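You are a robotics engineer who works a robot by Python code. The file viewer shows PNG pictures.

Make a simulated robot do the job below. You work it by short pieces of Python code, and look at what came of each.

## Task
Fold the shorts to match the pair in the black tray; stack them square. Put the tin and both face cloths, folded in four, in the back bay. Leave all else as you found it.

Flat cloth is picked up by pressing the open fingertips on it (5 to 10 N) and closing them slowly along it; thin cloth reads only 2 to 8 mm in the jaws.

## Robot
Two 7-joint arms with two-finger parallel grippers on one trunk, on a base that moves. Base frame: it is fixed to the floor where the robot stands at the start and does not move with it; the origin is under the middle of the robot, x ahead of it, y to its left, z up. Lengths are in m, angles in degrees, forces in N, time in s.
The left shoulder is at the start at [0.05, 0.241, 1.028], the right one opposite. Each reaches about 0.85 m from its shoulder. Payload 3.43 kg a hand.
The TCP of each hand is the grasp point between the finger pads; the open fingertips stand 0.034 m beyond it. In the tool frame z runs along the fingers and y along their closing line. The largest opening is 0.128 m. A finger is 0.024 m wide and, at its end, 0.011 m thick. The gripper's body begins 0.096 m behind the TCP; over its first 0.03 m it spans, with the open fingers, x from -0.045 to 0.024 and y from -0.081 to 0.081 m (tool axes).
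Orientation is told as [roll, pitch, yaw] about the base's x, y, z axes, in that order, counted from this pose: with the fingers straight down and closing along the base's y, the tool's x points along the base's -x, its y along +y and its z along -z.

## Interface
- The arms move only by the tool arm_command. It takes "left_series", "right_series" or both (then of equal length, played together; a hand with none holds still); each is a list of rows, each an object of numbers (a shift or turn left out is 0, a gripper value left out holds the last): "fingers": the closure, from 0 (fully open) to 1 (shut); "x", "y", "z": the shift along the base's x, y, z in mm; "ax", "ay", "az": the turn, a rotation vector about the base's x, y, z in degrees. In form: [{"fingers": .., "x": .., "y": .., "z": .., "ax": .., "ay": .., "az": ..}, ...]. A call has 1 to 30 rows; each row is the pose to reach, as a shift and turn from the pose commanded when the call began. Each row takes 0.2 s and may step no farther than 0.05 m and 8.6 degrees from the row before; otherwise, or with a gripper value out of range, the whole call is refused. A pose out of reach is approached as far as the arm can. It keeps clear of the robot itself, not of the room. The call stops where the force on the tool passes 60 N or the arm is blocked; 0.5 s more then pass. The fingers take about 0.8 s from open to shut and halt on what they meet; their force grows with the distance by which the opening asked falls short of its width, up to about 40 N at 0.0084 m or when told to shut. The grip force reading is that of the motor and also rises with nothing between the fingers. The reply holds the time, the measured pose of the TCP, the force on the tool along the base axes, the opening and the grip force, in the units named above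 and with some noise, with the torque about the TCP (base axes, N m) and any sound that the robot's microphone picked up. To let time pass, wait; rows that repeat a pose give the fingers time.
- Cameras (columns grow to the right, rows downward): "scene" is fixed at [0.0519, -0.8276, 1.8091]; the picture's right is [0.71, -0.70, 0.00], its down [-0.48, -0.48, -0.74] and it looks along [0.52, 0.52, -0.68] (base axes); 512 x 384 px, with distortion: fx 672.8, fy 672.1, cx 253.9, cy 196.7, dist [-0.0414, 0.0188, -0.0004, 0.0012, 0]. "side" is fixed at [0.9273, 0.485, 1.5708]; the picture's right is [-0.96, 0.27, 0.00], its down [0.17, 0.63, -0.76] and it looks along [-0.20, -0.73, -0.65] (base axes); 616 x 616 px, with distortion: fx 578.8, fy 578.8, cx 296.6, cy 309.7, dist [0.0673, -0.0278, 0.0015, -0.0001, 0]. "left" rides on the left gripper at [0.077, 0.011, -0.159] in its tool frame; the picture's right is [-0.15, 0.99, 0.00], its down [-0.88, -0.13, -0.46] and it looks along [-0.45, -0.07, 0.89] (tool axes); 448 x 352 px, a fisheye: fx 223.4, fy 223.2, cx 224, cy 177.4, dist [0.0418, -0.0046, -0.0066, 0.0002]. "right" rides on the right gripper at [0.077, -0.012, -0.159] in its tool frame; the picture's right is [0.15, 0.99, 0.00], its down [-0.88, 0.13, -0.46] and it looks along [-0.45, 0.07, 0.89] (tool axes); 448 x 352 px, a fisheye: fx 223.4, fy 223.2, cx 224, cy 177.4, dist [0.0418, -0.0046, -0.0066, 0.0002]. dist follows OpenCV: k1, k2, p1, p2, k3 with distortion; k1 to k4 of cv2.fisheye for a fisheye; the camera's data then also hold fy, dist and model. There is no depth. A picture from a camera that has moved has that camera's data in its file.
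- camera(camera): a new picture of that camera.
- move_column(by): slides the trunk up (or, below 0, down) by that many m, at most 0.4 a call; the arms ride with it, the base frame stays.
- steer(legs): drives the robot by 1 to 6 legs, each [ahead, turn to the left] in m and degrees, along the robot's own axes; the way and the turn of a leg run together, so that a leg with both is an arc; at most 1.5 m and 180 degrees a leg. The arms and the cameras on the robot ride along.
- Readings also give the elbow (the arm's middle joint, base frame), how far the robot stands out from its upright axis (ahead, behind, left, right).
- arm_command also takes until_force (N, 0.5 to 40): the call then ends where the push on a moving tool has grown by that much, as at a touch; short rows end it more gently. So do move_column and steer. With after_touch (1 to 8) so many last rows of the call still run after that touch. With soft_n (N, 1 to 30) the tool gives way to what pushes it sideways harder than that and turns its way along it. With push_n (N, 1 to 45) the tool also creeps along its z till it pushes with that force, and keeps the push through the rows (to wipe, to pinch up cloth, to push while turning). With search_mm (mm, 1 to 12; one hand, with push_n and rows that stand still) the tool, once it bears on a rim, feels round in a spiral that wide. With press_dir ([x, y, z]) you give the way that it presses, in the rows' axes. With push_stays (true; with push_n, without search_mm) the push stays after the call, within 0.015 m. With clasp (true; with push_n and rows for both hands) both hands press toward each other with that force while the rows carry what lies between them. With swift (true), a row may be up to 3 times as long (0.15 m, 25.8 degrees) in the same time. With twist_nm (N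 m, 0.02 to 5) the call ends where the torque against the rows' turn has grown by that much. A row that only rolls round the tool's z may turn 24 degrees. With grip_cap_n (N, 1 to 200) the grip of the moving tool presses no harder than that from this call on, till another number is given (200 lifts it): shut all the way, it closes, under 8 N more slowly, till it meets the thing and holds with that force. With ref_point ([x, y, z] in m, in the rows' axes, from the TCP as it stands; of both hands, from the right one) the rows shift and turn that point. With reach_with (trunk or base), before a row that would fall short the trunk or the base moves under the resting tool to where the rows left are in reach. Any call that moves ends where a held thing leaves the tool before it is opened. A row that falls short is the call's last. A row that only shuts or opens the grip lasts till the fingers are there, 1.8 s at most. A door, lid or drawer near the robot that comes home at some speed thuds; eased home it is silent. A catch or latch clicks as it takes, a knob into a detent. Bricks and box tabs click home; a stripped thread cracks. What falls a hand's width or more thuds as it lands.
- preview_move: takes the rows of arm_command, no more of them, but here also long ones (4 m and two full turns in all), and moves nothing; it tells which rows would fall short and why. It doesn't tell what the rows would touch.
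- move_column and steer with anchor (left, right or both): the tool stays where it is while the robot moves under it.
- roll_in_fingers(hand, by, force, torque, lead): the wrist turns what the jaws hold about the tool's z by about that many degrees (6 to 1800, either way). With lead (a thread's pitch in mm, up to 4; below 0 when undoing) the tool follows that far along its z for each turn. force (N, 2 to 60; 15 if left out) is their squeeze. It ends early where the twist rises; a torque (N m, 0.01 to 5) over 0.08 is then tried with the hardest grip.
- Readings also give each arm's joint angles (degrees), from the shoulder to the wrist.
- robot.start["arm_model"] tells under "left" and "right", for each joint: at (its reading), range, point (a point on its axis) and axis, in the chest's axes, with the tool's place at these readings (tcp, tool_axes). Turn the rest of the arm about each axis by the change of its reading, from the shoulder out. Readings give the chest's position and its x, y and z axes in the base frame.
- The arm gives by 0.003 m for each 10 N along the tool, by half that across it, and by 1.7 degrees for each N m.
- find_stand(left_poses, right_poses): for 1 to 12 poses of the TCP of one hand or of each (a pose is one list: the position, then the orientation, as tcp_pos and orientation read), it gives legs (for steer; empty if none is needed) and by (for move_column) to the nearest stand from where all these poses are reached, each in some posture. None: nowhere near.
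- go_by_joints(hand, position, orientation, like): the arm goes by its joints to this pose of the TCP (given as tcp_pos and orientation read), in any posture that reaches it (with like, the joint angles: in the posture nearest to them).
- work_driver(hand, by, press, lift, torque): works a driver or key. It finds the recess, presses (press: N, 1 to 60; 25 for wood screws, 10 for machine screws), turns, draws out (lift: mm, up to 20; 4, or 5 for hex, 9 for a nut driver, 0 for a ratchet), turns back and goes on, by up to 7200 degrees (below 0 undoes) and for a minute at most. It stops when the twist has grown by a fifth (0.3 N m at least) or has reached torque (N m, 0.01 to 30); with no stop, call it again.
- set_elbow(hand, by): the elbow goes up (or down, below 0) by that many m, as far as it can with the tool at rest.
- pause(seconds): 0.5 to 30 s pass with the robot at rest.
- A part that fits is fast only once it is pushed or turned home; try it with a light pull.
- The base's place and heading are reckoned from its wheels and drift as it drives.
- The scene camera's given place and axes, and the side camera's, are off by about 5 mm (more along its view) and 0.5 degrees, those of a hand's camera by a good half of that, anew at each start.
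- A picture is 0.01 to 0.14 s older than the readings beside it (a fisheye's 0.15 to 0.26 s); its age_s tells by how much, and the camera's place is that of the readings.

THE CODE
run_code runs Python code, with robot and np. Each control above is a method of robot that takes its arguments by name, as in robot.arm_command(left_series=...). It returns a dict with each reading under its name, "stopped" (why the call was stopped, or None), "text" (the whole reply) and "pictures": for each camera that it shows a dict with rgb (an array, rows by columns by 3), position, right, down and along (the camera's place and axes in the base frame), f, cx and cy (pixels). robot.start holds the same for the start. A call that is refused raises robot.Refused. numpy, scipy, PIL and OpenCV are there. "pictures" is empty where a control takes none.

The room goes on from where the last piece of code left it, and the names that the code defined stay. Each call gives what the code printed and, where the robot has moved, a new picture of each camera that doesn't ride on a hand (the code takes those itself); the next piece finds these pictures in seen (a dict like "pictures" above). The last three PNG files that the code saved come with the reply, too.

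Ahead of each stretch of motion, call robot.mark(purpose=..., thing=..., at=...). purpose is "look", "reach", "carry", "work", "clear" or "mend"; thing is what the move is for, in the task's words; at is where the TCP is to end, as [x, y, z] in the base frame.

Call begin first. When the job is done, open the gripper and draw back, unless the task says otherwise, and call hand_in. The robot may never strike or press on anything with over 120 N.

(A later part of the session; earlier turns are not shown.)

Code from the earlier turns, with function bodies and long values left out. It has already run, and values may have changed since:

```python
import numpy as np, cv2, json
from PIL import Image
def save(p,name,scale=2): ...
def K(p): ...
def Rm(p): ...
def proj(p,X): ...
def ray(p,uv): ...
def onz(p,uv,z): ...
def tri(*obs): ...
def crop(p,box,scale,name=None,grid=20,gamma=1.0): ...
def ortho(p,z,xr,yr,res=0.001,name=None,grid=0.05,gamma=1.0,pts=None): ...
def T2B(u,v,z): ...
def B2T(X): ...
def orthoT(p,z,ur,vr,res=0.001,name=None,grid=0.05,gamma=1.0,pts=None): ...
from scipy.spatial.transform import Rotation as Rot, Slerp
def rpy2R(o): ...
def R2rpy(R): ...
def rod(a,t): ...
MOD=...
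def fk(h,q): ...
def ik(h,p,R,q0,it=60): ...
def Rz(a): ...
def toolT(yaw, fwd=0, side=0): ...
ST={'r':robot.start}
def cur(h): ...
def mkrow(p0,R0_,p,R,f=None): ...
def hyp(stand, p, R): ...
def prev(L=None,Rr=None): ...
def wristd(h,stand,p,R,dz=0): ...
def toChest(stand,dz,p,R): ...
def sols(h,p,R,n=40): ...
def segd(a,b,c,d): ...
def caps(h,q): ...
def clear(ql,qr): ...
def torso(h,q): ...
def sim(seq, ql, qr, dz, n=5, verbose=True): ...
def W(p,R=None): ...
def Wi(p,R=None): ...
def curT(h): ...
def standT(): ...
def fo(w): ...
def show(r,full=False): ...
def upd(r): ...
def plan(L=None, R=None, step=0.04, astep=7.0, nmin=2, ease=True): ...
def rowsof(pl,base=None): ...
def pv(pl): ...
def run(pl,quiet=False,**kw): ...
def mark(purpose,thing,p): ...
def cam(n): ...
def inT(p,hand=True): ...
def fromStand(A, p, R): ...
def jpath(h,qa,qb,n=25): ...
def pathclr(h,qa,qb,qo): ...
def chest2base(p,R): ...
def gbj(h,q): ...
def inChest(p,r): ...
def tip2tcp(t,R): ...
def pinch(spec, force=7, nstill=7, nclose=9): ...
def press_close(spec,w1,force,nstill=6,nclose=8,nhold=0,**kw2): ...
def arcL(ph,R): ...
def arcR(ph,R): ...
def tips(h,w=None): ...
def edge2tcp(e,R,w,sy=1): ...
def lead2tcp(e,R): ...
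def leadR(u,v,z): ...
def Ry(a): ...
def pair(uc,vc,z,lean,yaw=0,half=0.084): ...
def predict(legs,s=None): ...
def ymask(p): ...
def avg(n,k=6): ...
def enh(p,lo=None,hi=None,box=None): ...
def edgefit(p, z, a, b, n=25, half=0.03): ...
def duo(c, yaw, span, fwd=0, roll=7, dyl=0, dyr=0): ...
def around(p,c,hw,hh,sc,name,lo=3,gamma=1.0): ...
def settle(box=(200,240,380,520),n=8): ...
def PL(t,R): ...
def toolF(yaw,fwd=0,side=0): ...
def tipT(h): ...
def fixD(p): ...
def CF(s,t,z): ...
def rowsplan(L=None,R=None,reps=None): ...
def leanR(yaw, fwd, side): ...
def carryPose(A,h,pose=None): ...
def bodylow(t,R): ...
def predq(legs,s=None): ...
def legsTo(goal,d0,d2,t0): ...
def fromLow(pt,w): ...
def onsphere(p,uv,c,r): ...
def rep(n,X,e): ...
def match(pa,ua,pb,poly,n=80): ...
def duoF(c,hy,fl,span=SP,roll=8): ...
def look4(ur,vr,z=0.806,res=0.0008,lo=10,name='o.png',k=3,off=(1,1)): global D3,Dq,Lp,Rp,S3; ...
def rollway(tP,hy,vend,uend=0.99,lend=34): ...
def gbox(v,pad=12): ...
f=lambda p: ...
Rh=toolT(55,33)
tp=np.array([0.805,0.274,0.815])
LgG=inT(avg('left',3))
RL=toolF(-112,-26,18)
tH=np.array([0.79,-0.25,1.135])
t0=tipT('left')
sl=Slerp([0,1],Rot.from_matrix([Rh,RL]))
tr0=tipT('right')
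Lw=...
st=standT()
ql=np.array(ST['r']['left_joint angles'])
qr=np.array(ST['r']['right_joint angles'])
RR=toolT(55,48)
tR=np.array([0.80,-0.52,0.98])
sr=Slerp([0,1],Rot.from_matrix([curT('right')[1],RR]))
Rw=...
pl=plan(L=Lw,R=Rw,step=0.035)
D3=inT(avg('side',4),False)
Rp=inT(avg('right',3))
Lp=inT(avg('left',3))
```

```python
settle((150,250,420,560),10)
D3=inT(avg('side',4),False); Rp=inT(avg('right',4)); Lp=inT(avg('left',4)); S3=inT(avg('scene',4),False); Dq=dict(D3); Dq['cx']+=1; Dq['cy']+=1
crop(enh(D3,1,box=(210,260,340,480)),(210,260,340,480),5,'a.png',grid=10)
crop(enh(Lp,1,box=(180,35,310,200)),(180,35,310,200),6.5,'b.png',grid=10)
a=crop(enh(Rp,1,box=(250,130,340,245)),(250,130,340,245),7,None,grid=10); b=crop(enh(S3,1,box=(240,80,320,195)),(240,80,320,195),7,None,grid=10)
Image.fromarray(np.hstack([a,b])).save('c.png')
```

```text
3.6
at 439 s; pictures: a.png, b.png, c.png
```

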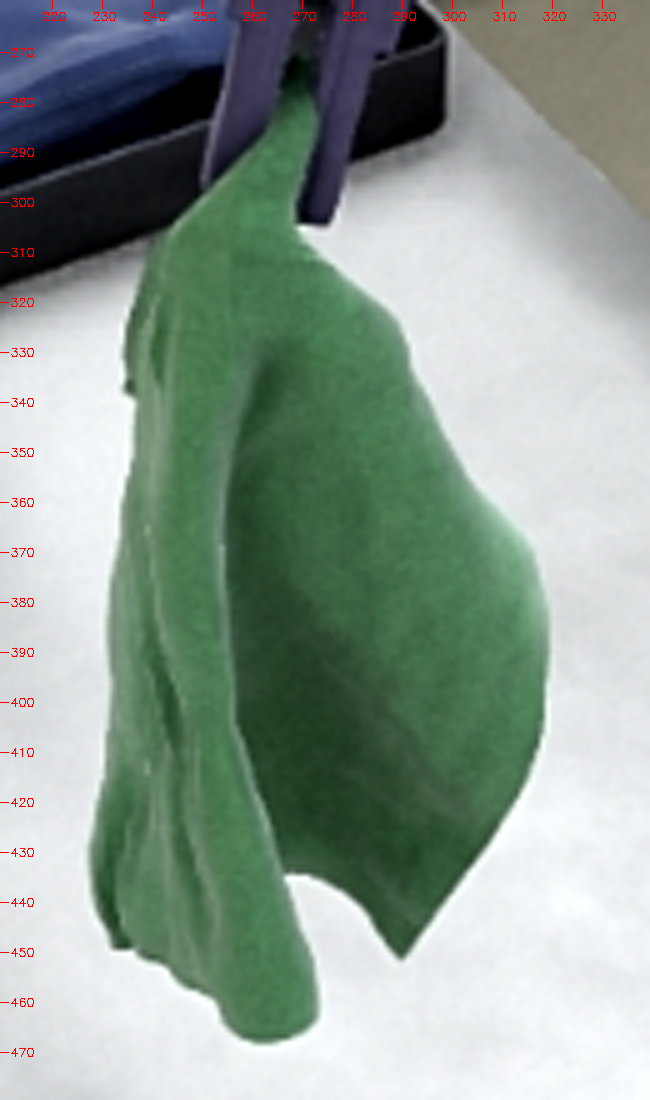

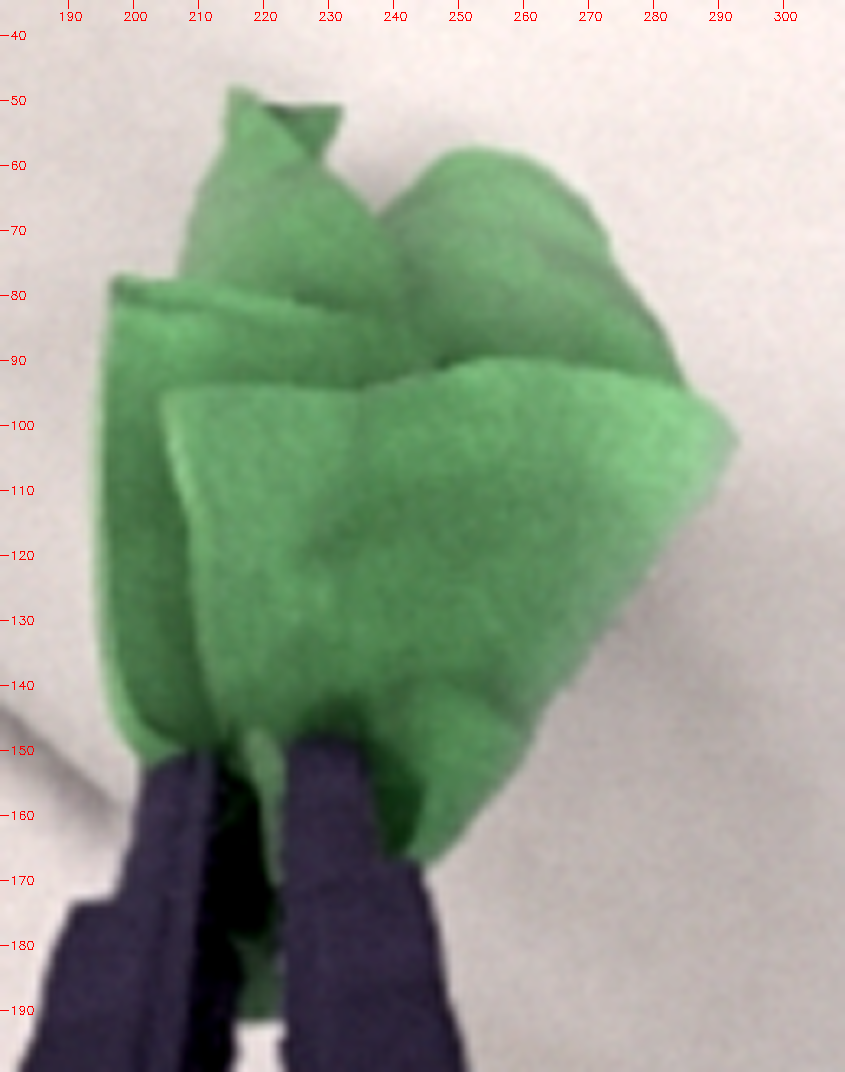

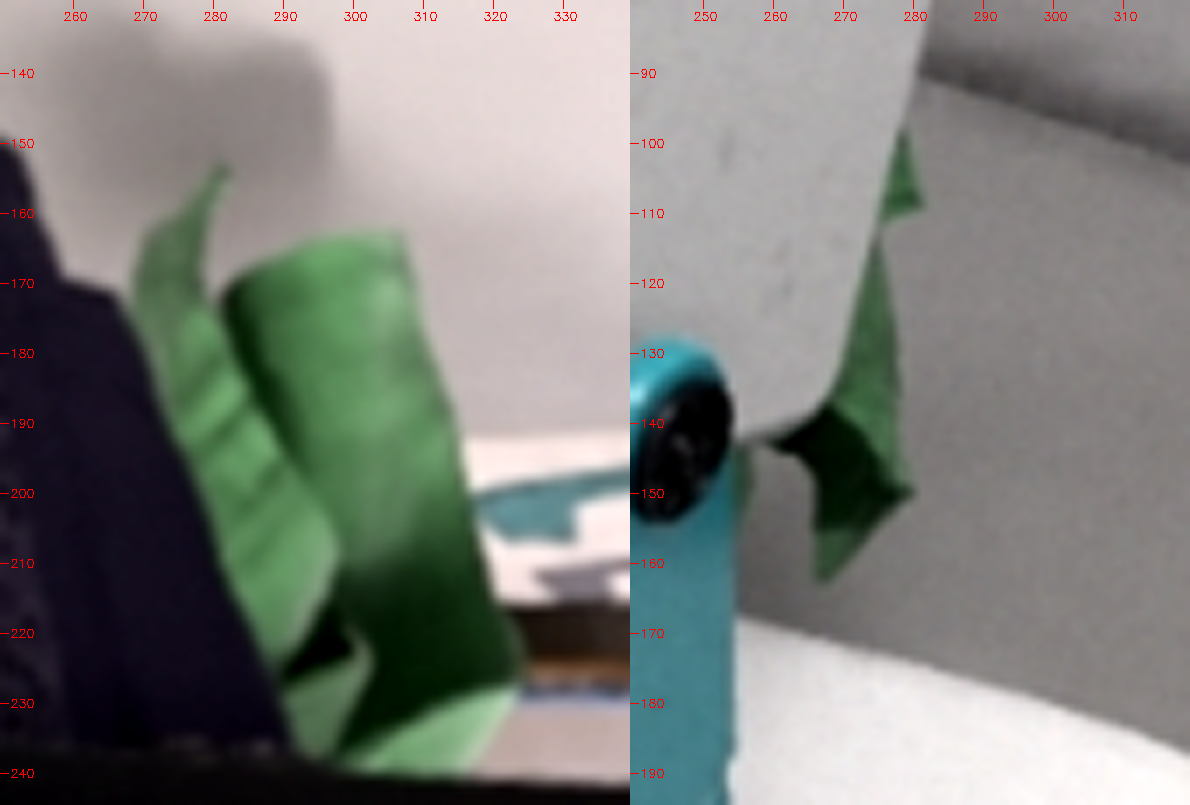

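```python
Lc=dict(Lp); Lc['cx']=Lp['cx']-3; Lc['cy']=Lp['cy']+4
F={'D':(Dq,[(290,451.5),(233,449),(262,468),(234.5,338),(319,385),(228,430)]),'L':(Lc,[(232,51),(215,48),(196.5,77),(204.5,95),(293,102),(252,57)]),'R':(Rp,[(282,153),(269,165),(307,163),(281,173),(297,208),(303,222),(324,227)]),'S':(S3,[(267.5,163),(280,150),(282,109)])}
import itertools
res=[]
for a,b in itertools.combinations(F,2):
    for ua in F[a][1]:
        for ub in F[b][1]:
            X,e=tri((F[a][0],ua),(F[b][0],ub))
            if max(e)<(0.008 if 'D' in (a,b) or 'S' in(a,b) else 0.004) and 0.8<X[2]<1.15 and abs(X[0]-0.79)<0.15 and abs(X[1]+0.25)<0.15: print(a,ua,b,ub,X.round(3),e)
print(tipT('left'),proj(Dq,tipT('left')),proj(Dq,tipT('right')),Lp['position'],Rp['position'])
```

```text
D (233, 449) L (215, 48) [ 0.843 -0.278  0.841] [0.006, 0.006]
D (262, 468) L (252, 57) [ 0.807 -0.227  0.828] [0.0059, 0.0059]
D (234.5, 338) L (196.5, 77) [ 0.807 -0.302  1.032] [0.0011, 0.0011]
D (234.5, 338) L (204.5, 95) [ 0.81  -0.284  1.046] [0.005, 0.005]
D (319, 385) L (293, 102) [ 0.736 -0.197  0.999] [0.0013, 0.0013]
D (228, 430) L (215, 48) [ 0.837 -0.287  0.869] [0.0012, 0.0012]
D (290, 451.5) R (307, 163) [ 0.776 -0.204  0.875] [0.002, 0.002]
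D (290, 451.5) R (297, 208) [ 0.809 -0.146  0.968] [0.0019, 0.0019]
D (233, 449) R (269, 165) [ 0.852 -0.241  0.889] [0.0015, 0.0015]
D (262, 468) R (282, 153) [ 0.825 -0.216  0.853] [0.0059, 0.0059]
D (262, 468) R (281, 173) [ 0.835 -0.19   0.893] [0.0044, 0.0044]
D (234.5, 338) R (281, 173) [ 0.781 -0.381  0.954] [0.0041, 0.0041]
D (319, 385) R (324, 227) [ 0.74  -0.187  1.015] [0.0041, 0.0041]
D (228, 430) R (269, 165) [ 0.845 -0.267  0.898] [0.0004, 0.0004]
D (233, 449) S (267.5, 163) [ 0.842 -0.258  0.861] [0.002, 0.002]
D (234.5, 338) S (282, 109) [ 0.811 -0.301  1.037] [0.003, 0.003]
D (228, 430) S (280, 150) [ 0.848 -0.275  0.896] [0.0071, 0.0071]
L (232, 51) R (282, 153) [ 0.815 -0.266  0.872] [0.0024, 0.0024]
L (232, 51) R (303, 222) [ 0.761 -0.301  1.016] [0.0029, 0.0029]
L (215, 48) R (281, 173) [ 0.81  -0.297  0.927] [0.0009, 0.0009]
L (215, 48) R (297, 208) [ 0.777 -0.31   0.995] [0.0035, 0.0035]
L (293, 102) R (324, 227) [ 0.732 -0.208  1.017] [0.0024, 0.0024]
L (232, 51) S (267.5, 163) [ 0.806 -0.273  0.892] [0.0026, 0.0026]
L (215, 48) S (280, 150) [ 0.807 -0.302  0.938] [0.0024, 0.0024]
L (215, 48) S (282, 109) [ 0.742 -0.333  1.092] [0.0057, 0.0057]
L (196.5, 77) S (280, 150) [ 0.924 -0.247  0.837] [0.0039, 0.0039]
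L (196.5, 77) S (282, 109) [ 0.797 -0.308  1.05 ] [0.0028, 0.0028]
R (282, 153) S (267.5, 163) [ 0.818 -0.268  0.877] [0.0035, 0.0035]
R (269, 165) S (280, 150) [ 0.839 -0.287  0.907] [0.0026, 0.0026]
R (281, 173) S (280, 150) [ 0.81  -0.301  0.931] [0.0041, 0.0041]
R (324, 227) S (280, 150) [ 0.72  -0.352  1.024] [0.0052, 0.0052]
[ 0.78648935 -0.24896631  1.12795145] [[264.01828731 300.27878412]] [[184.21740564 281.53326247]] [ 0.66746765 -0.35950357  1.2567    ] [ 0.69829591 -0.68611729  1.052     ]
at 439 s; pictures: none, as the robot has not moved
```

```python
Dq['cx']=D3['cx']-1; Dq['cy']=D3['cy']+1
print(tri((Dq,(290,451.5)),(Rp,(307.5,163))))
pb=[(290,451.5),(286,446),(281,439),(275,435),(268,434),(262,436)]
for uv in [(302,162.6),(297,163),(291,165),(285,169),(281,173)]: print('bottom',uv,match(Rp,uv,Dq,pb))
pu=[(290,451.5),(300,438),(310,424),(317,410),(319,390),(317,372),(305,358)]
for uv in [(309.5,173),(313,185),(316.5,200),(320,215),(324,226)]: print('up',uv,match(Rp,uv,Dq,pu))
print(proj(Lc,[0.776,-0.204,0.875]),proj(S3,[0.776,-0.204,0.875]))
```

```text
(array([ 0.77452003, -0.20310074,  0.87497096]), [0.0012, 0.0012])
bottom (302, 162.6) (array([ 0.78140148, -0.22877453,  0.88305449]), (np.float64(0.0001), array([278., 437.])))
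bottom (297, 163) (array([ 0.79084051, -0.23697827,  0.88631108]), (np.float64(0.0001), array([269., 434.])))
bottom (291, 165) (array([ 0.80342708, -0.23699832,  0.89019071]), (np.float64(0.0007), array([262., 436.])))
bottom (285, 169) (array([ 0.81174968, -0.23270207,  0.89825319]), (np.float64(0.0065), array([262., 436.])))
bottom (281, 173) (array([ 0.81790252, -0.22822723,  0.90617391]), (np.float64(0.0102), array([262., 436.])))
up (309.5, 173) (array([ 0.77012822, -0.19637383,  0.89699582]), (np.float64(0.0003), array([296., 444.])))
up (313, 185) (array([ 0.76315744, -0.18872524,  0.92314193]), (np.float64(0.0004), array([303., 434.])))
up (316.5, 200) (array([ 0.75530291, -0.18016632,  0.95599639]), (np.float64(0.0002), array([312., 421.])))
up (320, 215) (array([ 0.74674576, -0.17972263,  0.98962624]), (np.float64(0.0), array([318., 402.])))
up (324, 226) (array([ 0.73548899, -0.20012205,  1.01525791]), (np.float64(0.0), array([317., 375.])))
[[267.69172316  69.34670985]] [[231.64437639 166.27604031]]
at 439 s; pictures: none, as the robot has not moved
```

```python
Rc=dict(Rp)
pe=[(204.5,95),(220,93.5),(235,94),(255,89.5),(275,92),(285,95),(293,102)]
for uv in [(298,238),(304,234),(310,231),(317,228.5),(323,227)]: print('C1 edge',uv,match(Rp,uv,Lc,pe))
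pe4=[(196.5,77),(210,78),(225,81),(240,84),(248,88)]
for uv in [(290,226),(296,224),(303,222),(297,208),(290,222),(299,216)]: print('C4 edge',uv,match(Rp,uv,Lc,pe4))
for z in (1.03,1.04,1.05,1.06,1.07): 
    X=onz(Lc,(204.5,95),z); print(z,X.round(3),np.linalg.norm(X-tipT('left')).round(3),proj(Rp,X).round(0),proj(Dq,X).round(0),proj(S3,X).round(0))
print('C4',tri((Lc,(196.5,77)),(Dq,(234.5,338))),proj(Rp,[0.805,-0.303,1.036]))
print(MOD['left']['rng'],MOD['right']['rng'])
p,R=curT('right'); print([proj(Rp,p+R@[x,y,0.034]).round(1) for y in(0.0143,0.0253,-0.0143,-0.0253) for x in(0.012,)])
crop(enh(Rp,1,box=(170,120,340,250)),(170,120,340,250),6,'c.png',grid=10);
```

```text
C1 edge (298, 238) (array([ 0.7776314 , -0.2653609 ,  1.04369517]), (np.float64(0.0001), array([232.,  94.])))
C1 edge (304, 234) (array([ 0.76833335, -0.25745791,  1.03559913]), (np.float64(0.0002), array([244.,  92.])))
C1 edge (310, 231) (array([ 0.75790249, -0.25095246,  1.02916249]), (np.float64(0.0), array([255.,  90.])))
C1 edge (317, 228.5) (array([ 0.74595982, -0.23749776,  1.02315978]), (np.float64(0.0002), array([270.,  91.])))
C1 edge (323, 227) (array([ 0.73555045, -0.22499383,  1.01918703]), (np.float64(0.0001), array([283.,  94.])))
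C4 edge (290, 226) (array([ 0.79088205, -0.28127542,  1.02298537]), (np.float64(0.0), array([218.,  80.])))
C4 edge (296, 224) (array([ 0.7824385 , -0.26883368,  1.01797076]), (np.float64(0.0001), array([231.,  82.])))
C4 edge (303, 222) (array([ 0.77249286, -0.25141731,  1.01237145]), (np.float64(0.0001), array([246.,  87.])))
C4 edge (297, 208) (array([ 0.78727439, -0.24284603,  0.98378329]), (np.float64(0.0001), array([243.,  86.])))
C4 edge (290, 222) (array([ 0.7925316 , -0.27637116,  1.01525856]), (np.float64(0.0), array([221.,  80.])))
C4 edge (299, 216) (array([ 0.78071833, -0.25165554,  1.00081933]), (np.float64(0.0001), array([242.,  85.])))
1.03 [ 0.816 -0.276  1.03 ] 0.106 [[278. 229.]] [[236. 353.]] [[271. 108.]]
1.04 [ 0.809 -0.279  1.04 ] 0.096 [[280. 235.]] [[239. 344.]] [[271. 106.]]
1.05 [ 0.803 -0.283  1.05 ] 0.087 [[283. 240.]] [[241. 336.]] [[271. 104.]]
1.06 [ 0.796 -0.287  1.06 ] 0.078 [[285. 246.]] [[244. 327.]] [[271. 102.]]
1.07 [ 0.789 -0.29   1.07 ] 0.071 [[288. 252.]] [[247. 318.]] [[271. 100.]]
C4 (array([ 0.80543275, -0.30106916,  1.03236812]), [0.0002, 0.0002]) [[278.9326222  232.09821259]]
[[ -66.  170.]
 [ -23.  147.]
 [-147.  147.]
 [   2.  144.]
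 [-164.  164.]
 [-115.  115.]
 [-172.  172.]] [[ -66.  170.]
 [ -23.  147.]
 [-147.  147.]
 [   2.  144.]
 [-164.  164.]
 [-115.  115.]
 [-172.  172.]]
[array([[241.5, 147.8]]), array([[253.2, 149.5]]), array([[210.5, 143.4]]), array([[198.5, 141.8]])]
at 439 s; pictures: c.png
```

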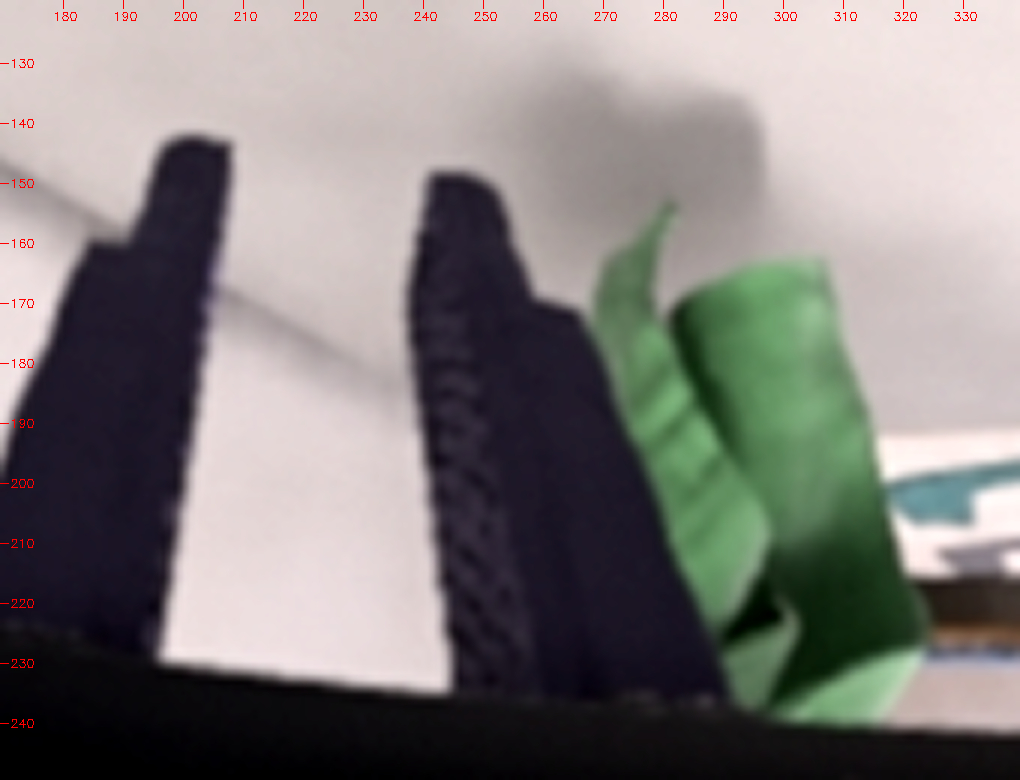

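```python
st=standT(); ql=np.array(ST['r']['left_joint angles']); qr=np.array(ST['r']['right_joint angles'])
RLn=curT('left')[1]; d=RLn[:,2]; ax=np.cross(d,[0,0,-1]); ang=np.arcsin(np.linalg.norm(ax)); ax/=np.linalg.norm(ax)
def Lrot(th,k): return Rz(th)@Rot.from_rotvec(ax*ang*k).as_matrix()@RLn
for th,k,tH,ln in [(115,1.0,[0.77,-0.27,1.18],85),(110,0.8,[0.75,-0.25,1.175],85),(120,1.15,[0.78,-0.27,1.18],88),(130,1.0,[0.77,-0.27,1.175],85)]:
    tH=np.array(tH); c2=tH+Rz(th)@[-0.012,0.046,-0.253]; hR=-65+th; RRg=toolT(hR,ln); dR=RRg[:,2]
    print(th,k,c2.round(3))
    seq=[(st,curT('left'),curT('right')),(st,PL(tH,Lrot(th,k)),PL(c2-dR*0.09+[0,0,0.02],RRg)),(st,PL(tH,Lrot(th,k)),PL(c2+dR*0.025+[0,0,0.02],RRg))]
    sim(seq,ql,qr,0.116,n=8)
    print(pv(plan(L=[seq[1][1],seq[2][1]],R=[seq[1][2],seq[2][2]]))[:500])
```

```text
115 1.0 [ 0.733 -0.3    0.927]
L [ 131.   23. -103.   93.  -83.   93.  -60.] 0.000 0.167 | R [-36. 127.  28. 125.  96. -15.  15.] 0.000 0.198 | clr (np.float64(0.205), 4, 3)
L [ 131.   11. -107.   50.  -54.  109.   30.] 0.000 0.159 | R [-64. 145.  29. 142. -43. -58. 137.] 0.066 0.067 | clr (np.float64(0.202), 5, 5)
L [ 131.   11. -107.   50.  -54.  109.   30.] 0.000 0.159 | R [-64. 145.  42. 132. -28. -42. 133.] 0.110 0.11 | clr (np.float64(0.156), 5, 5)
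right hand would fall short: row 6, 7, 8, 9, 10, 11, 12, 13, 14, 15, 16, 17, 18, 19, 20, 21, 22, 23, 24 (row 6: joint 4 at its end (1 is at the shoulder); short by 0.003 m and 0.0 degrees; another posture of the arm reaches the last pose; with reach_with the robot looks for a place from which the rows are in reach)
110 0.8 [ 0.711 -0.277  0.922]
L [ 131.   23. -103.   93.  -83.   93.  -60.] 0.000 0.167 | R [-36. 127.  28. 125.  96. -15.  15.] 0.000 0.198 | clr (np.float64(0.205), 4, 3)
L [ 132.   10. -112.   51.  -51.  113.   23.] 0.000 0.158 | R [-64. 145.  34. 142. -36. -54. 135.] 0.108 0.065 | clr (np.float64(0.193), 5, 5)
L [ 132.   10. -112.   51.  -51.  113.   23.] 0.000 0.158 | R [-64. 145.  45. 136. -20. -44. 127.] 0.139 0.092 | clr (np.float64(0.155), 5, 5)
right hand would fall short: row 5, 6, 7, 8, 9, 10, 11, 12, 13, 14, 15, 16, 17, 18, 19, 20, 21, 22, 23 (row 5: joint 4 at its end (1 is at the shoulder); short by 0.008 m and 1.0 degrees; another posture of the arm reaches the last pose; with reach_with the robot looks for a place from which the rows are in reach)
120 1.15 [ 0.746 -0.303  0.927]
L [ 131.   23. -103.   93.  -83.   93.  -60.] 0.000 0.167 | R [-36. 127.  28. 125.  96. -15.  15.] 0.000 0.198 | clr (np.float64(0.205), 4, 3)
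L [ 131.   14. -106.   55.  -54.  104.   36.] 0.000 0.168 | R [-64. 145.  25. 141. -50. -60. 140.] 0.054 0.076 | clr (np.float64(0.207), 4, 3)
L [ 131.   14. -106.   55.  -54.  104.   36.] 0.000 0.168 | R [-64. 145.  40. 129. -39. -40. 140.] 0.106 0.128 | clr (np.float64(0.155), 5, 5)
right hand would fall short: row 8, 9, 10, 11, 12, 13, 14, 15, 16, 17, 18, 19, 20, 21, 22, 23, 24, 25 (row 8: joint 4 at its end (1 is at the shoulder); short by 0.005 m and 1.0 degrees; another posture of the arm reaches the last pose; with reach_with the robot looks for a place from which the rows are in reach)
130 1.0 [ 0.742 -0.309  0.922]
L [ 131.   23. -103.   93.  -83.   93.  -60.] 0.000 0.167 | R [-36. 127.  28. 125.  96. -15.  15.] 0.000 0.198 | clr (np.float64(0.205), 4, 3)
L [ 131.   11. -108.   52.  -53.  108.   45.] 0.000 0.16 | R [-64. 145.  21. 134. -64. -55. 151.] 0.023 0.104 | clr (np.float64(0.205), 4, 3)
L [ 131.   11. -108.   52.  -53.  108.   45.] 0.000 0.16 | R [-64. 145.  39. 126. -51. -34. 150.] 0.088 0.146 | clr (np.float64(0.159), 5, 5)
right hand would fall short: row 21, 22, 23, 24, 25, 26, 27 (row 21: joint 1, 2 at its end (1 is at the shoulder); short by 0.004 m and 1.0 degrees; another posture of the arm reaches the last pose; with reach_with the robot looks for a place from which the rows are in reach)
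at 439 s; pictures: scene, side
```

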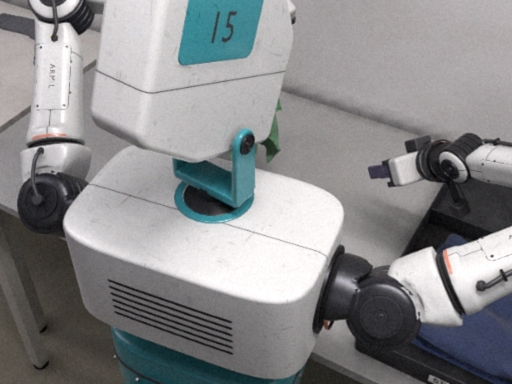

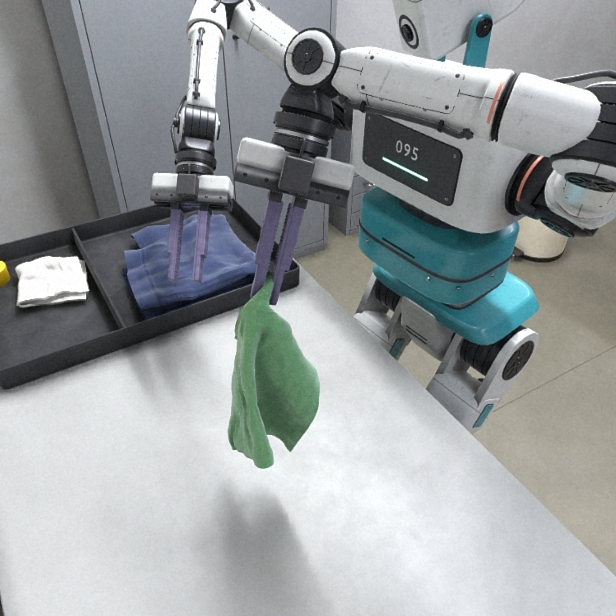

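```python
def Lpath(th,k,tH,n=4):
    t0=tipT('left'); return [PL(t0+(np.array(tH)-t0)*s,Lrot(th*s,k*min(1,s*1.25))) for s in np.linspace(0,1,n+1)[1:]]
def Rpath(tip,R_,n=4,f=None):
    t0=tipT('right'); s_=Slerp([0,1],Rot.from_matrix([curT('right')[1],R_])); return [PL(t0+(np.array(tip)-t0)*s,s_(s).as_matrix())+(f,) for s in np.linspace(0,1,n+1)[1:]]
for th,k,tH,ln in [(145,1.1,[0.78,-0.27,1.18],84),(160,1.15,[0.78,-0.27,1.18],84),(175,1.15,[0.78,-0.27,1.18],84)]:
    tH=np.array(tH); c2=tH+Rz(th)@[-0.012,0.046,-0.253]; hR=-65+th; RRg=toolT(hR,ln); dR=RRg[:,2]
    print(th,k,c2.round(3))
    Lw=Lpath(th,k,tH); Rw=Rpath(c2-dR*0.09+[0,0,0.02],RRg)
    Lw.append(Lw[-1]); Rw.append(PL(c2+dR*0.025+[0,0,0.02],RRg))
    sim([(st,curT('left'),curT('right'))]+[(st,a[:2],b[:2]) for a,b in zip(Lw,Rw)],ql,qr,0.116,n=4)
    print(pv(plan(L=Lw,R=Rw))[:500])
```

```text
145 1.1 [ 0.763 -0.315  0.927]
L [ 131.   23. -103.   93.  -83.   93.  -60.] 0.000 0.167 | R [-36. 127.  28. 125.  96. -15.  15.] 0.000 0.198 | clr (np.float64(0.205), 4, 3)
L [ 129.    9. -106.   65.  -71.  107.  -40.] 0.000 0.157 | R [-44. 124.  30. 126.  93.  -4.   9.] 0.000 0.185 | clr (np.float64(0.204), 4, 3)
L [ 127.    4. -108.   45.  -61.  113.  -15.] 0.000 0.146 | R [-64. 117.  46. 124. 161.  -2. -71.] 0.002 0.176 | clr (np.float64(0.227), 5, 5)
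L [ 129.   11. -108.   51.  -54.  107.   23.] 0.000 0.163 | R [-64. 119.  48. 125. 162.  -3. -73.] 0.079 0.161 | clr (np.float64(0.213), 5, 5)
L [ 133.   11. -112.   53.  -50.  104.   59.] 0.000 0.158 | R [-64. 122.  49. 126. 162.  -4. -78.] 0.121 0.148 | clr (np.float64(0.203), 5, 5)
L [ 133.   11. -112.   53.  -50.  104.   59.] 0.000 0.158 | R [-64. 145.  38. 116.  93.  28.   2.] 0.078 0.181 | clr (np.float64(0.162), 5, 5)
right hand would fall short: row 26, 27, 28, 29, 30 (row 26: joint 1, 2 at its end (1 is at the shoulder); short by 0.013 m and 0.0 degrees; another posture of the arm reaches the last pose; with reach_with the robot looks for a place from which the rows are in reach)
160 1.15 [ 0.776 -0.317  0.927]
L [ 131.   23. -103.   93.  -83.   93.  -60.] 0.000 0.167 | R [-36. 127.  28. 125.  96. -15.  15.] 0.000 0.198 | clr (np.float64(0.205), 4, 3)
L [ 128.    8. -106.   62.  -71.  108.  -38.] 0.000 0.154 | R [-59. 117.  48. 120. 116. -16. -21.] 0.000 0.2 | clr (np.float64(0.205), 4, 3)
L [ 127.    4. -109.   43.  -59.  113.   -9.] 0.000 0.145 | R [-64. 119.  49. 115. 162. -16. -72.] 0.017 0.203 | clr (np.float64(0.227), 5, 5)
L [ 131.   13. -110.   54.  -52.  104.   34.] 0.000 0.165 | R [-64. 122.  51. 115. 162. -19. -74.] 0.069 0.194 | clr (np.float64(0.213), 5, 5)
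L [ 136.   11. -116.   55.  -48.  101.   74.] 0.000 0.157 | R [-64. 125.  52. 114. 162. -21. -77.] 0.121 0.186 | clr (np.float64(0.2), 5, 5)
L [ 136.   11. -116.   55.  -48.  101.   74.] 0.000 0.157 | R [-64. 145.  53. 108. 162. -10. -79.] 0.184 0.206 | clr (np.float64(0.145), 5, 3)
right hand would fall short: row 14, 15, 16, 17, 18, 19, 20, 21, 22, 23, 24, 25, 26, 27, 28, 29, 30 (row 14: joint 1, 5 at its end (1 is at the shoulder); short by 0.007 m and 3.0 degrees; another posture of the arm reaches the last pose; with reach_with the robot looks for a place from which the rows are in reach)
175 1.15 [ 0.788 -0.317  0.927]
L [ 131.   23. -103.   93.  -83.   93.  -60.] 0.000 0.167 | R [-36. 127.  28. 125.  96. -15.  15.] 0.000 0.198 | clr (np.float64(0.205), 4, 3)
L [ 128.    7. -106.   60.  -70.  109.  -35.] 0.000 0.151 | R [-64. 117.  54. 114. 131. -22. -37.] 0.000 0.216 | clr (np.float64(0.205), 4, 3)
L [ 127.    3. -113.   41.  -56.  113.   -3.] 0.000 0.141 | R [-64. 124.  51. 107. 162. -27. -72.] 0.036 0.226 | clr (np.float64(0.225), 5, 5)
L [ 133.   12. -115.   54.  -48.  102.   44.] 0.000 0.161 | R [-64. 128.  53. 104. 162. -33. -75.] 0.099 0.224 | clr (np.float64(0.208), 5, 5)
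L [ 138.    8. -122.   54.  -44.  100.   87.] 0.000 0.149 | R [-64. 133.  55. 100. 162. -38. -81.] 0.161 0.224 | clr (np.float64(0.195), 5, 5)
L [ 138.    8. -122.   54.  -44.  100.   87.] 0.000 0.149 | R [-64. 145.  56. 104. 162. -21. -69.] 0.169 0.214 | clr (np.float64(0.141), 5, 3)
right hand would fall short: row 12, 13, 14, 15, 16, 17, 18, 19, 20, 21, 22, 23, 24, 25, 26, 27, 28, 29, 30 (row 12: joint 1, 5 at its end (1 is at the shoulder); short by 0.004 m and 2.0 degrees; another posture of the arm reaches the last pose; with reach_with the robot looks for a place from which the rows are in reach)
at 439 s; pictures: scene, side
```

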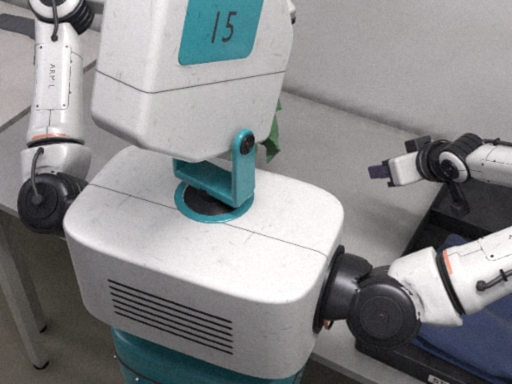

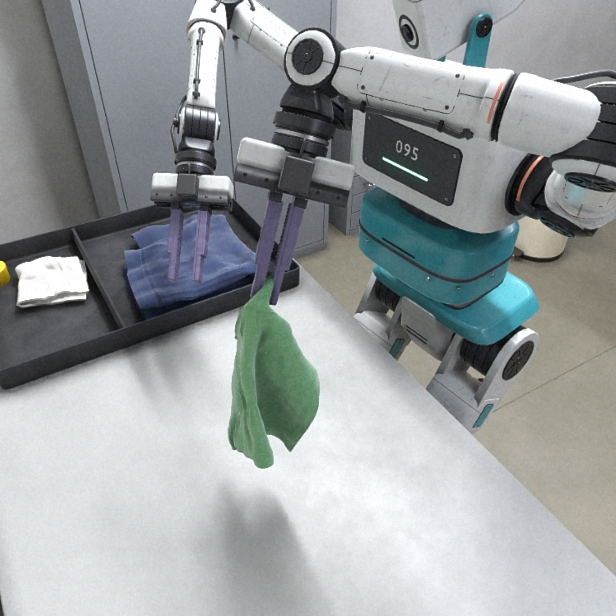

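```python
def sols(h,tip,R_,n=150,seed=0,dz=0.116):
    rng=np.random.default_rng(seed); p,Rc_=toChest(standT(),dz,*PL(np.array(tip),R_)); out=[]
    m=MOD[h]['rng']
    for _ in range(n):
        q,e=ik(h,p,Rc_,rng.uniform(m[:,0]*0.9,m[:,1]*0.9),it=80)
        if e<1e-3:
            P=fk(h,q)[2]; out.append((q,P[3],torso(h,q)))
    return out
for hR in (60,85):
    RRg=toolT(hR,84); dR=RRg[:,2]; c2=np.array([0.76,-0.315,0.947])
    so=sols('right',c2-dR*0.03,RRg)
    so=[s for s in so if abs(s[0][2])<120 and s[2]>0.1]
    so.sort(key=lambda s:(np.sign(s[0][5]),s[1][2]))
    print(hR)
    for q,E,tc in so[::2]: print(q.round(0),E.round(2),tc)
print(fk('right',qr)[2][3], ST['r'].get('right_elbow'))
```

```text
60
[ 32.  42. -61. 125.  -1. -23.  49.] [ 0.18 -0.44 -0.2 ] 0.101
[ 48.  46. -79. 125. -23. -26.  79.] [ 0.22 -0.45 -0.15] 0.105
[ 51.  47. -84. 125. -26. -27.  84.] [ 0.23 -0.45 -0.14] 0.105
[ 55.  47. -88. 125. -30. -28.  90.] [ 0.24 -0.45 -0.13] 0.105
[ 61.  47. -94. 125. -34. -30.  97.] [ 0.25 -0.45 -0.11] 0.105
[  67.   46. -101.  125.  -38.  -33.  103.] [ 0.26 -0.45 -0.09] 0.105
[  79.   44. -114.  125.  -43.  -38.  115.] [ 0.28 -0.44 -0.05] 0.105
[  43.   46.  -75.  125.  162.   25. -108.] [ 0.21 -0.45 -0.16] 0.105
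[  43.   46.  -75.  125.  162.   25. -108.] [ 0.21 -0.45 -0.16] 0.105
[  43.   46.  -75.  125.  162.   25. -108.] [ 0.21 -0.45 -0.16] 0.105
[  46.   46.  -77.  125.  159.   25. -104.] [ 0.22 -0.45 -0.16] 0.105
[ 56.  47. -88. 125. 150.  28. -90.] [ 0.24 -0.45 -0.13] 0.105
[  79.   43. -114.  125.  137.   39.  -64.] [ 0.28 -0.44 -0.05] 0.105
85
[ 22.  23. -25. 103.  96. -53. -57.] [ 0.17 -0.36 -0.26] 0.141
[ 25.  29. -32. 103. 102. -46. -58.] [ 0.18 -0.38 -0.24] 0.161
[ 32.  37. -43. 103. 112. -37. -62.] [ 0.2  -0.41 -0.21] 0.183
[ 49.  45. -67. 103. 140. -24. -81.] [ 0.23 -0.45 -0.15] 0.198
[ 58.  47. -79. 103. 160. -20. -96.] [ 0.24 -0.46 -0.12] 0.198
[ 59.  47. -80. 103. 162. -20. -98.] [ 0.24 -0.46 -0.11] 0.198
[ 59.  47. -80. 103. 162. -20. -98.] [ 0.24 -0.46 -0.11] 0.198
[  74.   47. -100.  103. -162.  -20. -129.] [ 0.26 -0.46 -0.07] 0.198
[  74.   47. -100.  103. -161.  -20. -129.] [ 0.26 -0.46 -0.07] 0.198
[  76.   47. -103.  103. -156.  -21. -133.] [ 0.27 -0.45 -0.06] 0.198
[  79.   47. -106.  103. -150.  -22. -138.] [ 0.27 -0.45 -0.05] 0.198
[  84.   45. -113.  103. -139.  -24. -146.] [ 0.28 -0.45 -0.03] 0.198
[  88.   44. -119.  103. -132.  -26. -152.] [ 0.29 -0.44 -0.02] 0.198
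[ 22.  24. -26. 103. -84.  52. 123.] [ 0.17 -0.36 -0.26] 0.144
[ 29.  34. -39. 103. -72.  40. 119.] [ 0.19 -0.41 -0.22] 0.177
[ 31.  36. -42. 103. -69.  38. 118.] [ 0.2  -0.41 -0.21] 0.181
[ 39.  41. -54. 103. -57.  30. 111.] [ 0.21 -0.43 -0.18] 0.197
[ 41.  43. -57. 103. -53.  28. 108.] [ 0.22 -0.44 -0.17] 0.198
[ 49.  46. -68. 103. -39.  24.  98.] [ 0.23 -0.45 -0.14] 0.198
[ 54.  47. -75. 103. -28.  21.  90.] [ 0.24 -0.45 -0.13] 0.198
[ 56.  47. -77. 103. -24.  21.  87.] [ 0.24 -0.45 -0.12] 0.198
[ 58.  47. -80. 103. -19.  20.  83.] [ 0.24 -0.46 -0.12] 0.198
[ 62.  48. -85. 103. -10.  20.  75.] [ 0.25 -0.46 -0.1 ] 0.198
[ 67.  48. -92. 103.   4.  19.  64.] [ 0.26 -0.46 -0.09] 0.198
[  74.   47. -100.  103.   19.   20.   51.] [ 0.26 -0.46 -0.07] 0.198
[  75.   47. -101.  103.   22.   21.   49.] [ 0.27 -0.46 -0.06] 0.198
[  76.   47. -103.  103.   25.   21.   46.] [ 0.27 -0.45 -0.06] 0.198
[  88.   44. -119.  103.   49.   27.   28.] [ 0.29 -0.44 -0.02] 0.198
[ 0.1780063  -0.48078826  0.15066604] [0.756, -0.744, 1.295]
at 439 s; pictures: none, as the robot has not moved
```

```python
def chain(h,q,poses,n=6,dz=0.116,st=None):
    st=st or standT(); last=None; q=np.array(q,float)
    for P in poses:
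        now=toChest(st,dz,*P[:2])
        if last is None: last=now
        em=0; j6=[]
        for t in np.linspace(0,1,n+1)[1:]:
            q,e=ik(h,last[0]*(1-t)+now[0]*t,Slerp([0,1],Rot.from_matrix([last[1],now[1]]))(t).as_matrix(),q); em=max(em,e); j6.append(abs(q[5]))
        last=now; print('  ',q.round(0),'%.3f'%em,'min|j6|',round(min(j6)),torso(h,q))
    return q
for hR,q0 in [(85,[40,41,-55,103,125,-30,-70]),(95,[40,41,-55,103,125,-30,-70]),(60,[48,46,-79,125,-23,-26,79])]:
    RRg=toolT(hR,84); dR=RRg[:,2]; c2=np.array([0.77,-0.315,0.947]); print(hR)
    chain('right',q0,[PL(c2-dR*0.09,RRg),PL(c2+dR*0.025,RRg),PL([0.78,-0.45,1.15],toolT(100,-20,-18)),duoF([0.765,-0.39,1.105],10,20,0.247)[1],duoF([1.0,-0.35,0.907],10,36,0.247)[1],duoF([0.86,-0.37,0.823],10,47,0.247)[1],PL([0.93,-0.35,0.82],toolT(10,26)),PL([1.005,-0.62,0.878],leanR(14,26,37)),PL([1.0,-0.75,0.825],leanR(0,26,37))])
```

```text
85
   [ 35.  49. -47. 105. 132. -36. -75.] 0.000 min|j6| 36 0.194
   [ 45.  33. -60.  96. 121. -27. -67.] 0.000 min|j6| 27 0.187
   [ 129.    6.  -96.   76.  102. -109.  -30.] 0.000 min|j6| 27 0.145
   [121.  40. -89. 102. 103. -89. -25.] 0.000 min|j6| 89 0.188
   [  94.   24. -101.   68.   74.  -52.  -36.] 0.000 min|j6| 52 0.227
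   [  84.   39. -110.  111.   25.  -60.   11.] 0.000 min|j6| 51 0.18
   [ 76.   1. -81.  58.  52. -75.  57.] 0.000 min|j6| 65 0.167
   [ 67.  39. -54.  49. 100. -68.   1.] 0.000 min|j6| 62 0.254
   [ 57.  51. -50.  51. 103. -60.   0.] 0.000 min|j6| 60 0.274
95
   [ 41.  42. -47.  89. 135. -55. -80.] 0.000 min|j6| 55 0.233
   [ 46.  28. -55.  85. 127. -44. -76.] 0.000 min|j6| 44 0.191
   [ 125.    6.  -91.   76.   98. -112.  -30.] 0.000 min|j6| 42 0.148
   [116.  39. -83. 102. 100. -92. -25.] 0.000 min|j6| 92 0.188
   [ 91.  24. -95.  68.  70. -55. -37.] 0.000 min|j6| 55 0.229
   [  79.   40. -104.  111.   24.  -61.    7.] 0.000 min|j6| 54 0.179
   [ 73.   1. -76.  58.  47. -77.  55.] 0.000 min|j6| 67 0.163
   [ 65.  38. -47.  49.  95. -71.   1.] 0.000 min|j6| 65 0.25
   [ 54.  49. -43.  51.  98. -63.   0.] 0.000 min|j6| 63 0.27
60
   [ 42.  58. -75. 133. -27. -22.  83.] 0.000 min|j6| 22 0.096
   [ 52.  36. -81. 114. -20. -24.  78.] 0.000 min|j6| 23 0.134
   [ 144.    1. -119.   75.  122.  -93.  -37.] 0.000 min|j6| 28 0.126
   [ 144.   35. -120.  102.  120.  -70.  -33.] 0.000 min|j6| 70 0.182
   [ 109.   17. -130.   68.   96.  -36.  -34.] 0.000 min|j6| 36 0.205
   [ 105.   27. -137.  111.   26.  -50.   35.] 0.000 min|j6| 29 0.182
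   [  89.    1. -107.   58.   75.  -62.   64.] 0.000 min|j6| 53 0.173
   [ 78.  43. -81.  49. 121. -60.  -3.] 0.000 min|j6| 49 0.265
   [ 70.  55. -79.  51. 125. -52.  -4.] 0.000 min|j6| 52 0.285
at 439 s; pictures: none, as the robot has not moved
```

```python
th=157; tH=np.array([0.785,-0.27,1.18]); c2=tH+Rz(th)@[-0.012,0.046,-0.253]; hR=-65+th; RRg=toolT(hR,84); dR=RRg[:,2]
tpre=c2-dR*0.10+[0,0,0.035]; print(c2,tpre)
q1,e=ik('right',*toChest(standT(),0.116,*PL(tpre,RRg)),[41,42,-47,89,135,-55,-80]); print(q1.round(0),e)
def fkT(h,q):
    p,R_=Wi(*chest2base(*fk(h,q)[:2])); return p,R_
for t in np.linspace(0,1,9):
    q=qr*(1-t)+q1*t; p,R_=fkT('right',q); print(round(t,2),(p+0.034*R_[:,2]).round(3),R_[:,2].round(2),'cam',(p+R_@[0.095,-0.012,-0.159]).round(3),clear(ql,q),torso('right',q))
for k,tH_ in [(1.15,[0.785,-0.27,1.18]),(1.0,[0.78,-0.27,1.175])]:
    Lw=Lpath(th,k,tH_); 
    Lw[0]=(Lw[0][0]+[-0.008,0,-0.008],Lw[0][1]); Lw[1]=(Lw[1][0]+[-0.012,0,-0.012],Lw[1][1])
    print(pv(plan(L=Lw,astep=5.5))); chain('left',ql,[curT('left')]+Lw)
```

```text
[ 0.77807243 -0.317032    0.927     ] [ 0.78154326 -0.4164236   0.97245285]
[ 41.  45. -45.  93. 135. -51. -77.] 1.1348561207642734e-05
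0.0 [ 0.8  -0.52  0.98] [ 0.43  0.61 -0.67] cam [ 0.692 -0.696  1.039] (np.float64(0.205), 4, 3) 0.194
0.12 [ 0.845 -0.605  0.995] [ 0.55  0.54 -0.64] cam [ 0.709 -0.764  1.047] (np.float64(0.259), 4, 3) 0.236
0.25 [ 0.863 -0.67   0.992] [ 0.6   0.51 -0.62] cam [ 0.713 -0.818  1.037] (np.float64(0.314), 4, 3) 0.267
0.38 [ 0.865 -0.702  0.974] [ 0.6   0.54 -0.59] cam [ 0.714 -0.851  1.011] (np.float64(0.355), 4, 3) 0.285
0.5 [ 0.862 -0.696  0.95 ] [ 0.56  0.63 -0.54] cam [ 0.72  -0.856  0.974] (np.float64(0.367), 4, 0) 0.29
0.62 [ 0.856 -0.655  0.932] [ 0.48  0.75 -0.46] cam [ 0.735 -0.833  0.935] (np.float64(0.367), 4, 0) 0.281
0.75 [ 0.844 -0.586  0.928] [ 0.36  0.87 -0.35] cam [ 0.758 -0.782  0.906] (np.float64(0.349), 5, 5) 0.265
0.88 [ 0.822 -0.503  0.943] [ 0.18  0.96 -0.22] cam [ 0.783 -0.709  0.892] (np.float64(0.27), 5, 5) 0.246
1.0 [ 0.785 -0.417  0.972] [-0.04  0.99 -0.1 ] cam [ 0.804 -0.618  0.898] (np.float64(0.183), 5, 5) 0.23
every row is in reach
   [ 131.   23. -103.   93.  -83.   93.  -60.] 0.000 min|j6| 93 0.167
   [ 128.   10. -106.   66.  -70.  107.  -36.] 0.000 min|j6| 95 0.159
   [ 127.    8. -107.   51.  -60.  111.   -6.] 0.000 min|j6| 108 0.155
   [ 130.   12. -108.   52.  -54.  105.   32.] 0.000 min|j6| 105 0.165
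   [ 134.   10. -113.   53.  -50.  102.   71.] 0.000 min|j6| 102 0.157
every row is in reach
   [ 131.   23. -103.   93.  -83.   93.  -60.] 0.000 min|j6| 93 0.167
   [ 129.    9. -106.   68.  -71.  107.  -35.] 0.000 min|j6| 95 0.158
   [ 126.    6. -108.   50.  -61.  113.   -6.] 0.000 min|j6| 108 0.151
   [ 128.    8. -109.   46.  -54.  109.   30.] 0.000 min|j6| 109 0.155
   [ 132.    8. -113.   47.  -49.  107.   69.] 0.000 min|j6| 107 0.153
at 439 s; pictures: scene, side
```

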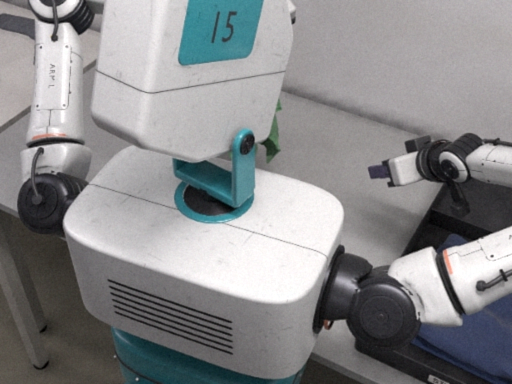

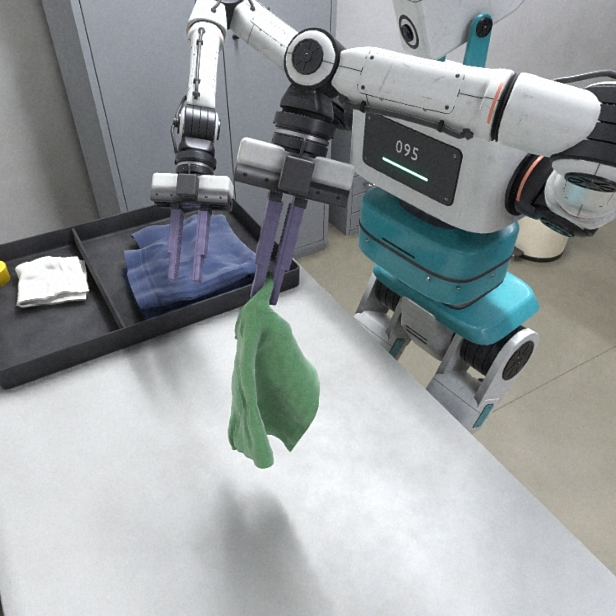

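```python
Lw=Lpath(th,1.15,[0.785,-0.27,1.18]); Lw[0]=(Lw[0][0]+[-0.008,0,-0.008],Lw[0][1]); Lw[1]=(Lw[1][0]+[-0.012,0,-0.012],Lw[1][1])
mark('carry','green face cloth',Lw[-1][0])
r=run(plan(L=Lw,astep=6.5))
tpre=np.array([0.785,-0.45,0.99]); Rpre=toolT(92,78)
q1,e=ik('right',*toChest(standT(),0.116,*PL(tpre,Rpre)),[41,42,-47,89,135,-55,-80]); print(q1.round(0),e)
qr=np.array(ST['r']['right_joint angles'])
print(min((fkT('right',qr*(1-t)+q1*t)[0]+fkT('right',qr*(1-t)+q1*t)[1]@[0.095,-0.012,-0.159])[2] for t in np.linspace(0,1,21)))
mark('reach','green face cloth corner',tip2tcp(c2+dR*0.025+[0,0,0.02],RRg))
ok=gbj('right',q1)
settle((150,250,420,560),10)
def shots(k=4):
    global D3,S3,Lp,Rp,Dq,Lc
    D3=inT(avg('side',k),False); Rp=inT(avg('right',k)); Lp=inT(avg('left',k)); S3=inT(avg('scene',k),False); Dq=dict(D3); Dq['cx']=D3['cx']-1; Dq['cy']=D3['cy']+1
    Lc=dict(Lp); Lc['cx']=Lp['cx']-3; Lc['cy']=Lp['cy']+4
shots()
around(D3,[0.785,-0.27,1.04],85,120,4.5,'a.png',lo=1); Image.fromarray(np.hstack([Lp['rgb'],Rp['rgb']])).resize((1792,704),Image.LANCZOS).save('h.png')
```

```text
left tcpT [ 0.7822 -0.27    1.2139] dir [ 0.08  0.02 -1.  ] cl [ 0.65 -0.76  0.04] F [0.3, -0.8, -0.9] w 0.0066 g 4.1 q [136.9, 9.9, -118.7, 54.4, -46.0, 100.4, 69.5]
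right tcpT [ 0.786  -0.5403  1.0031] dir [ 0.43  0.61 -0.67] cl [-0.82  0.57  0.  ] F [-1.1, -0.7, 1.2] w 0.0285 g 0.0 q [-35.2, 127.7, 27.4, 125.5, 94.4, -14.8, 17.1]
t 445.6 stand (np.float64(0.2812), np.float64(-0.4583), np.float64(8.8)) chest [0.4003, -0.3743, 1.144]
  | left joints allow a turn about the tool's z of: [250.0, -110.0]
[ 46.  52. -46.  96. 134. -55. -71.] 0.00019433327568229802
0.9304292538451926
left tcpT [ 0.7823 -0.27    1.2139] dir [ 0.08  0.02 -1.  ] cl [ 0.65 -0.76  0.04] F [0.6, 0.1, -0.4] w 0.0066 g 4.2 q [136.9, 9.9, -118.7, 54.5, -46.0, 100.3, 69.5]
right tcpT [ 0.7893 -0.484   0.9963] dir [-0.03  0.98 -0.21] cl [-1.   -0.03  0.  ] F [-0.5, 1.7, 1.6] w 0.0285 g 0.1 q [43.4, 50.0, -42.6, 95.9, 130.5, -56.1, -68.7]
t 448.7 stand (np.float64(0.2812), np.float64(-0.4583), np.float64(8.8)) chest [0.4003, -0.3742, 1.1445]
19.6 3.5
at 449 s; pictures: scene, side, a.png, h.png
```

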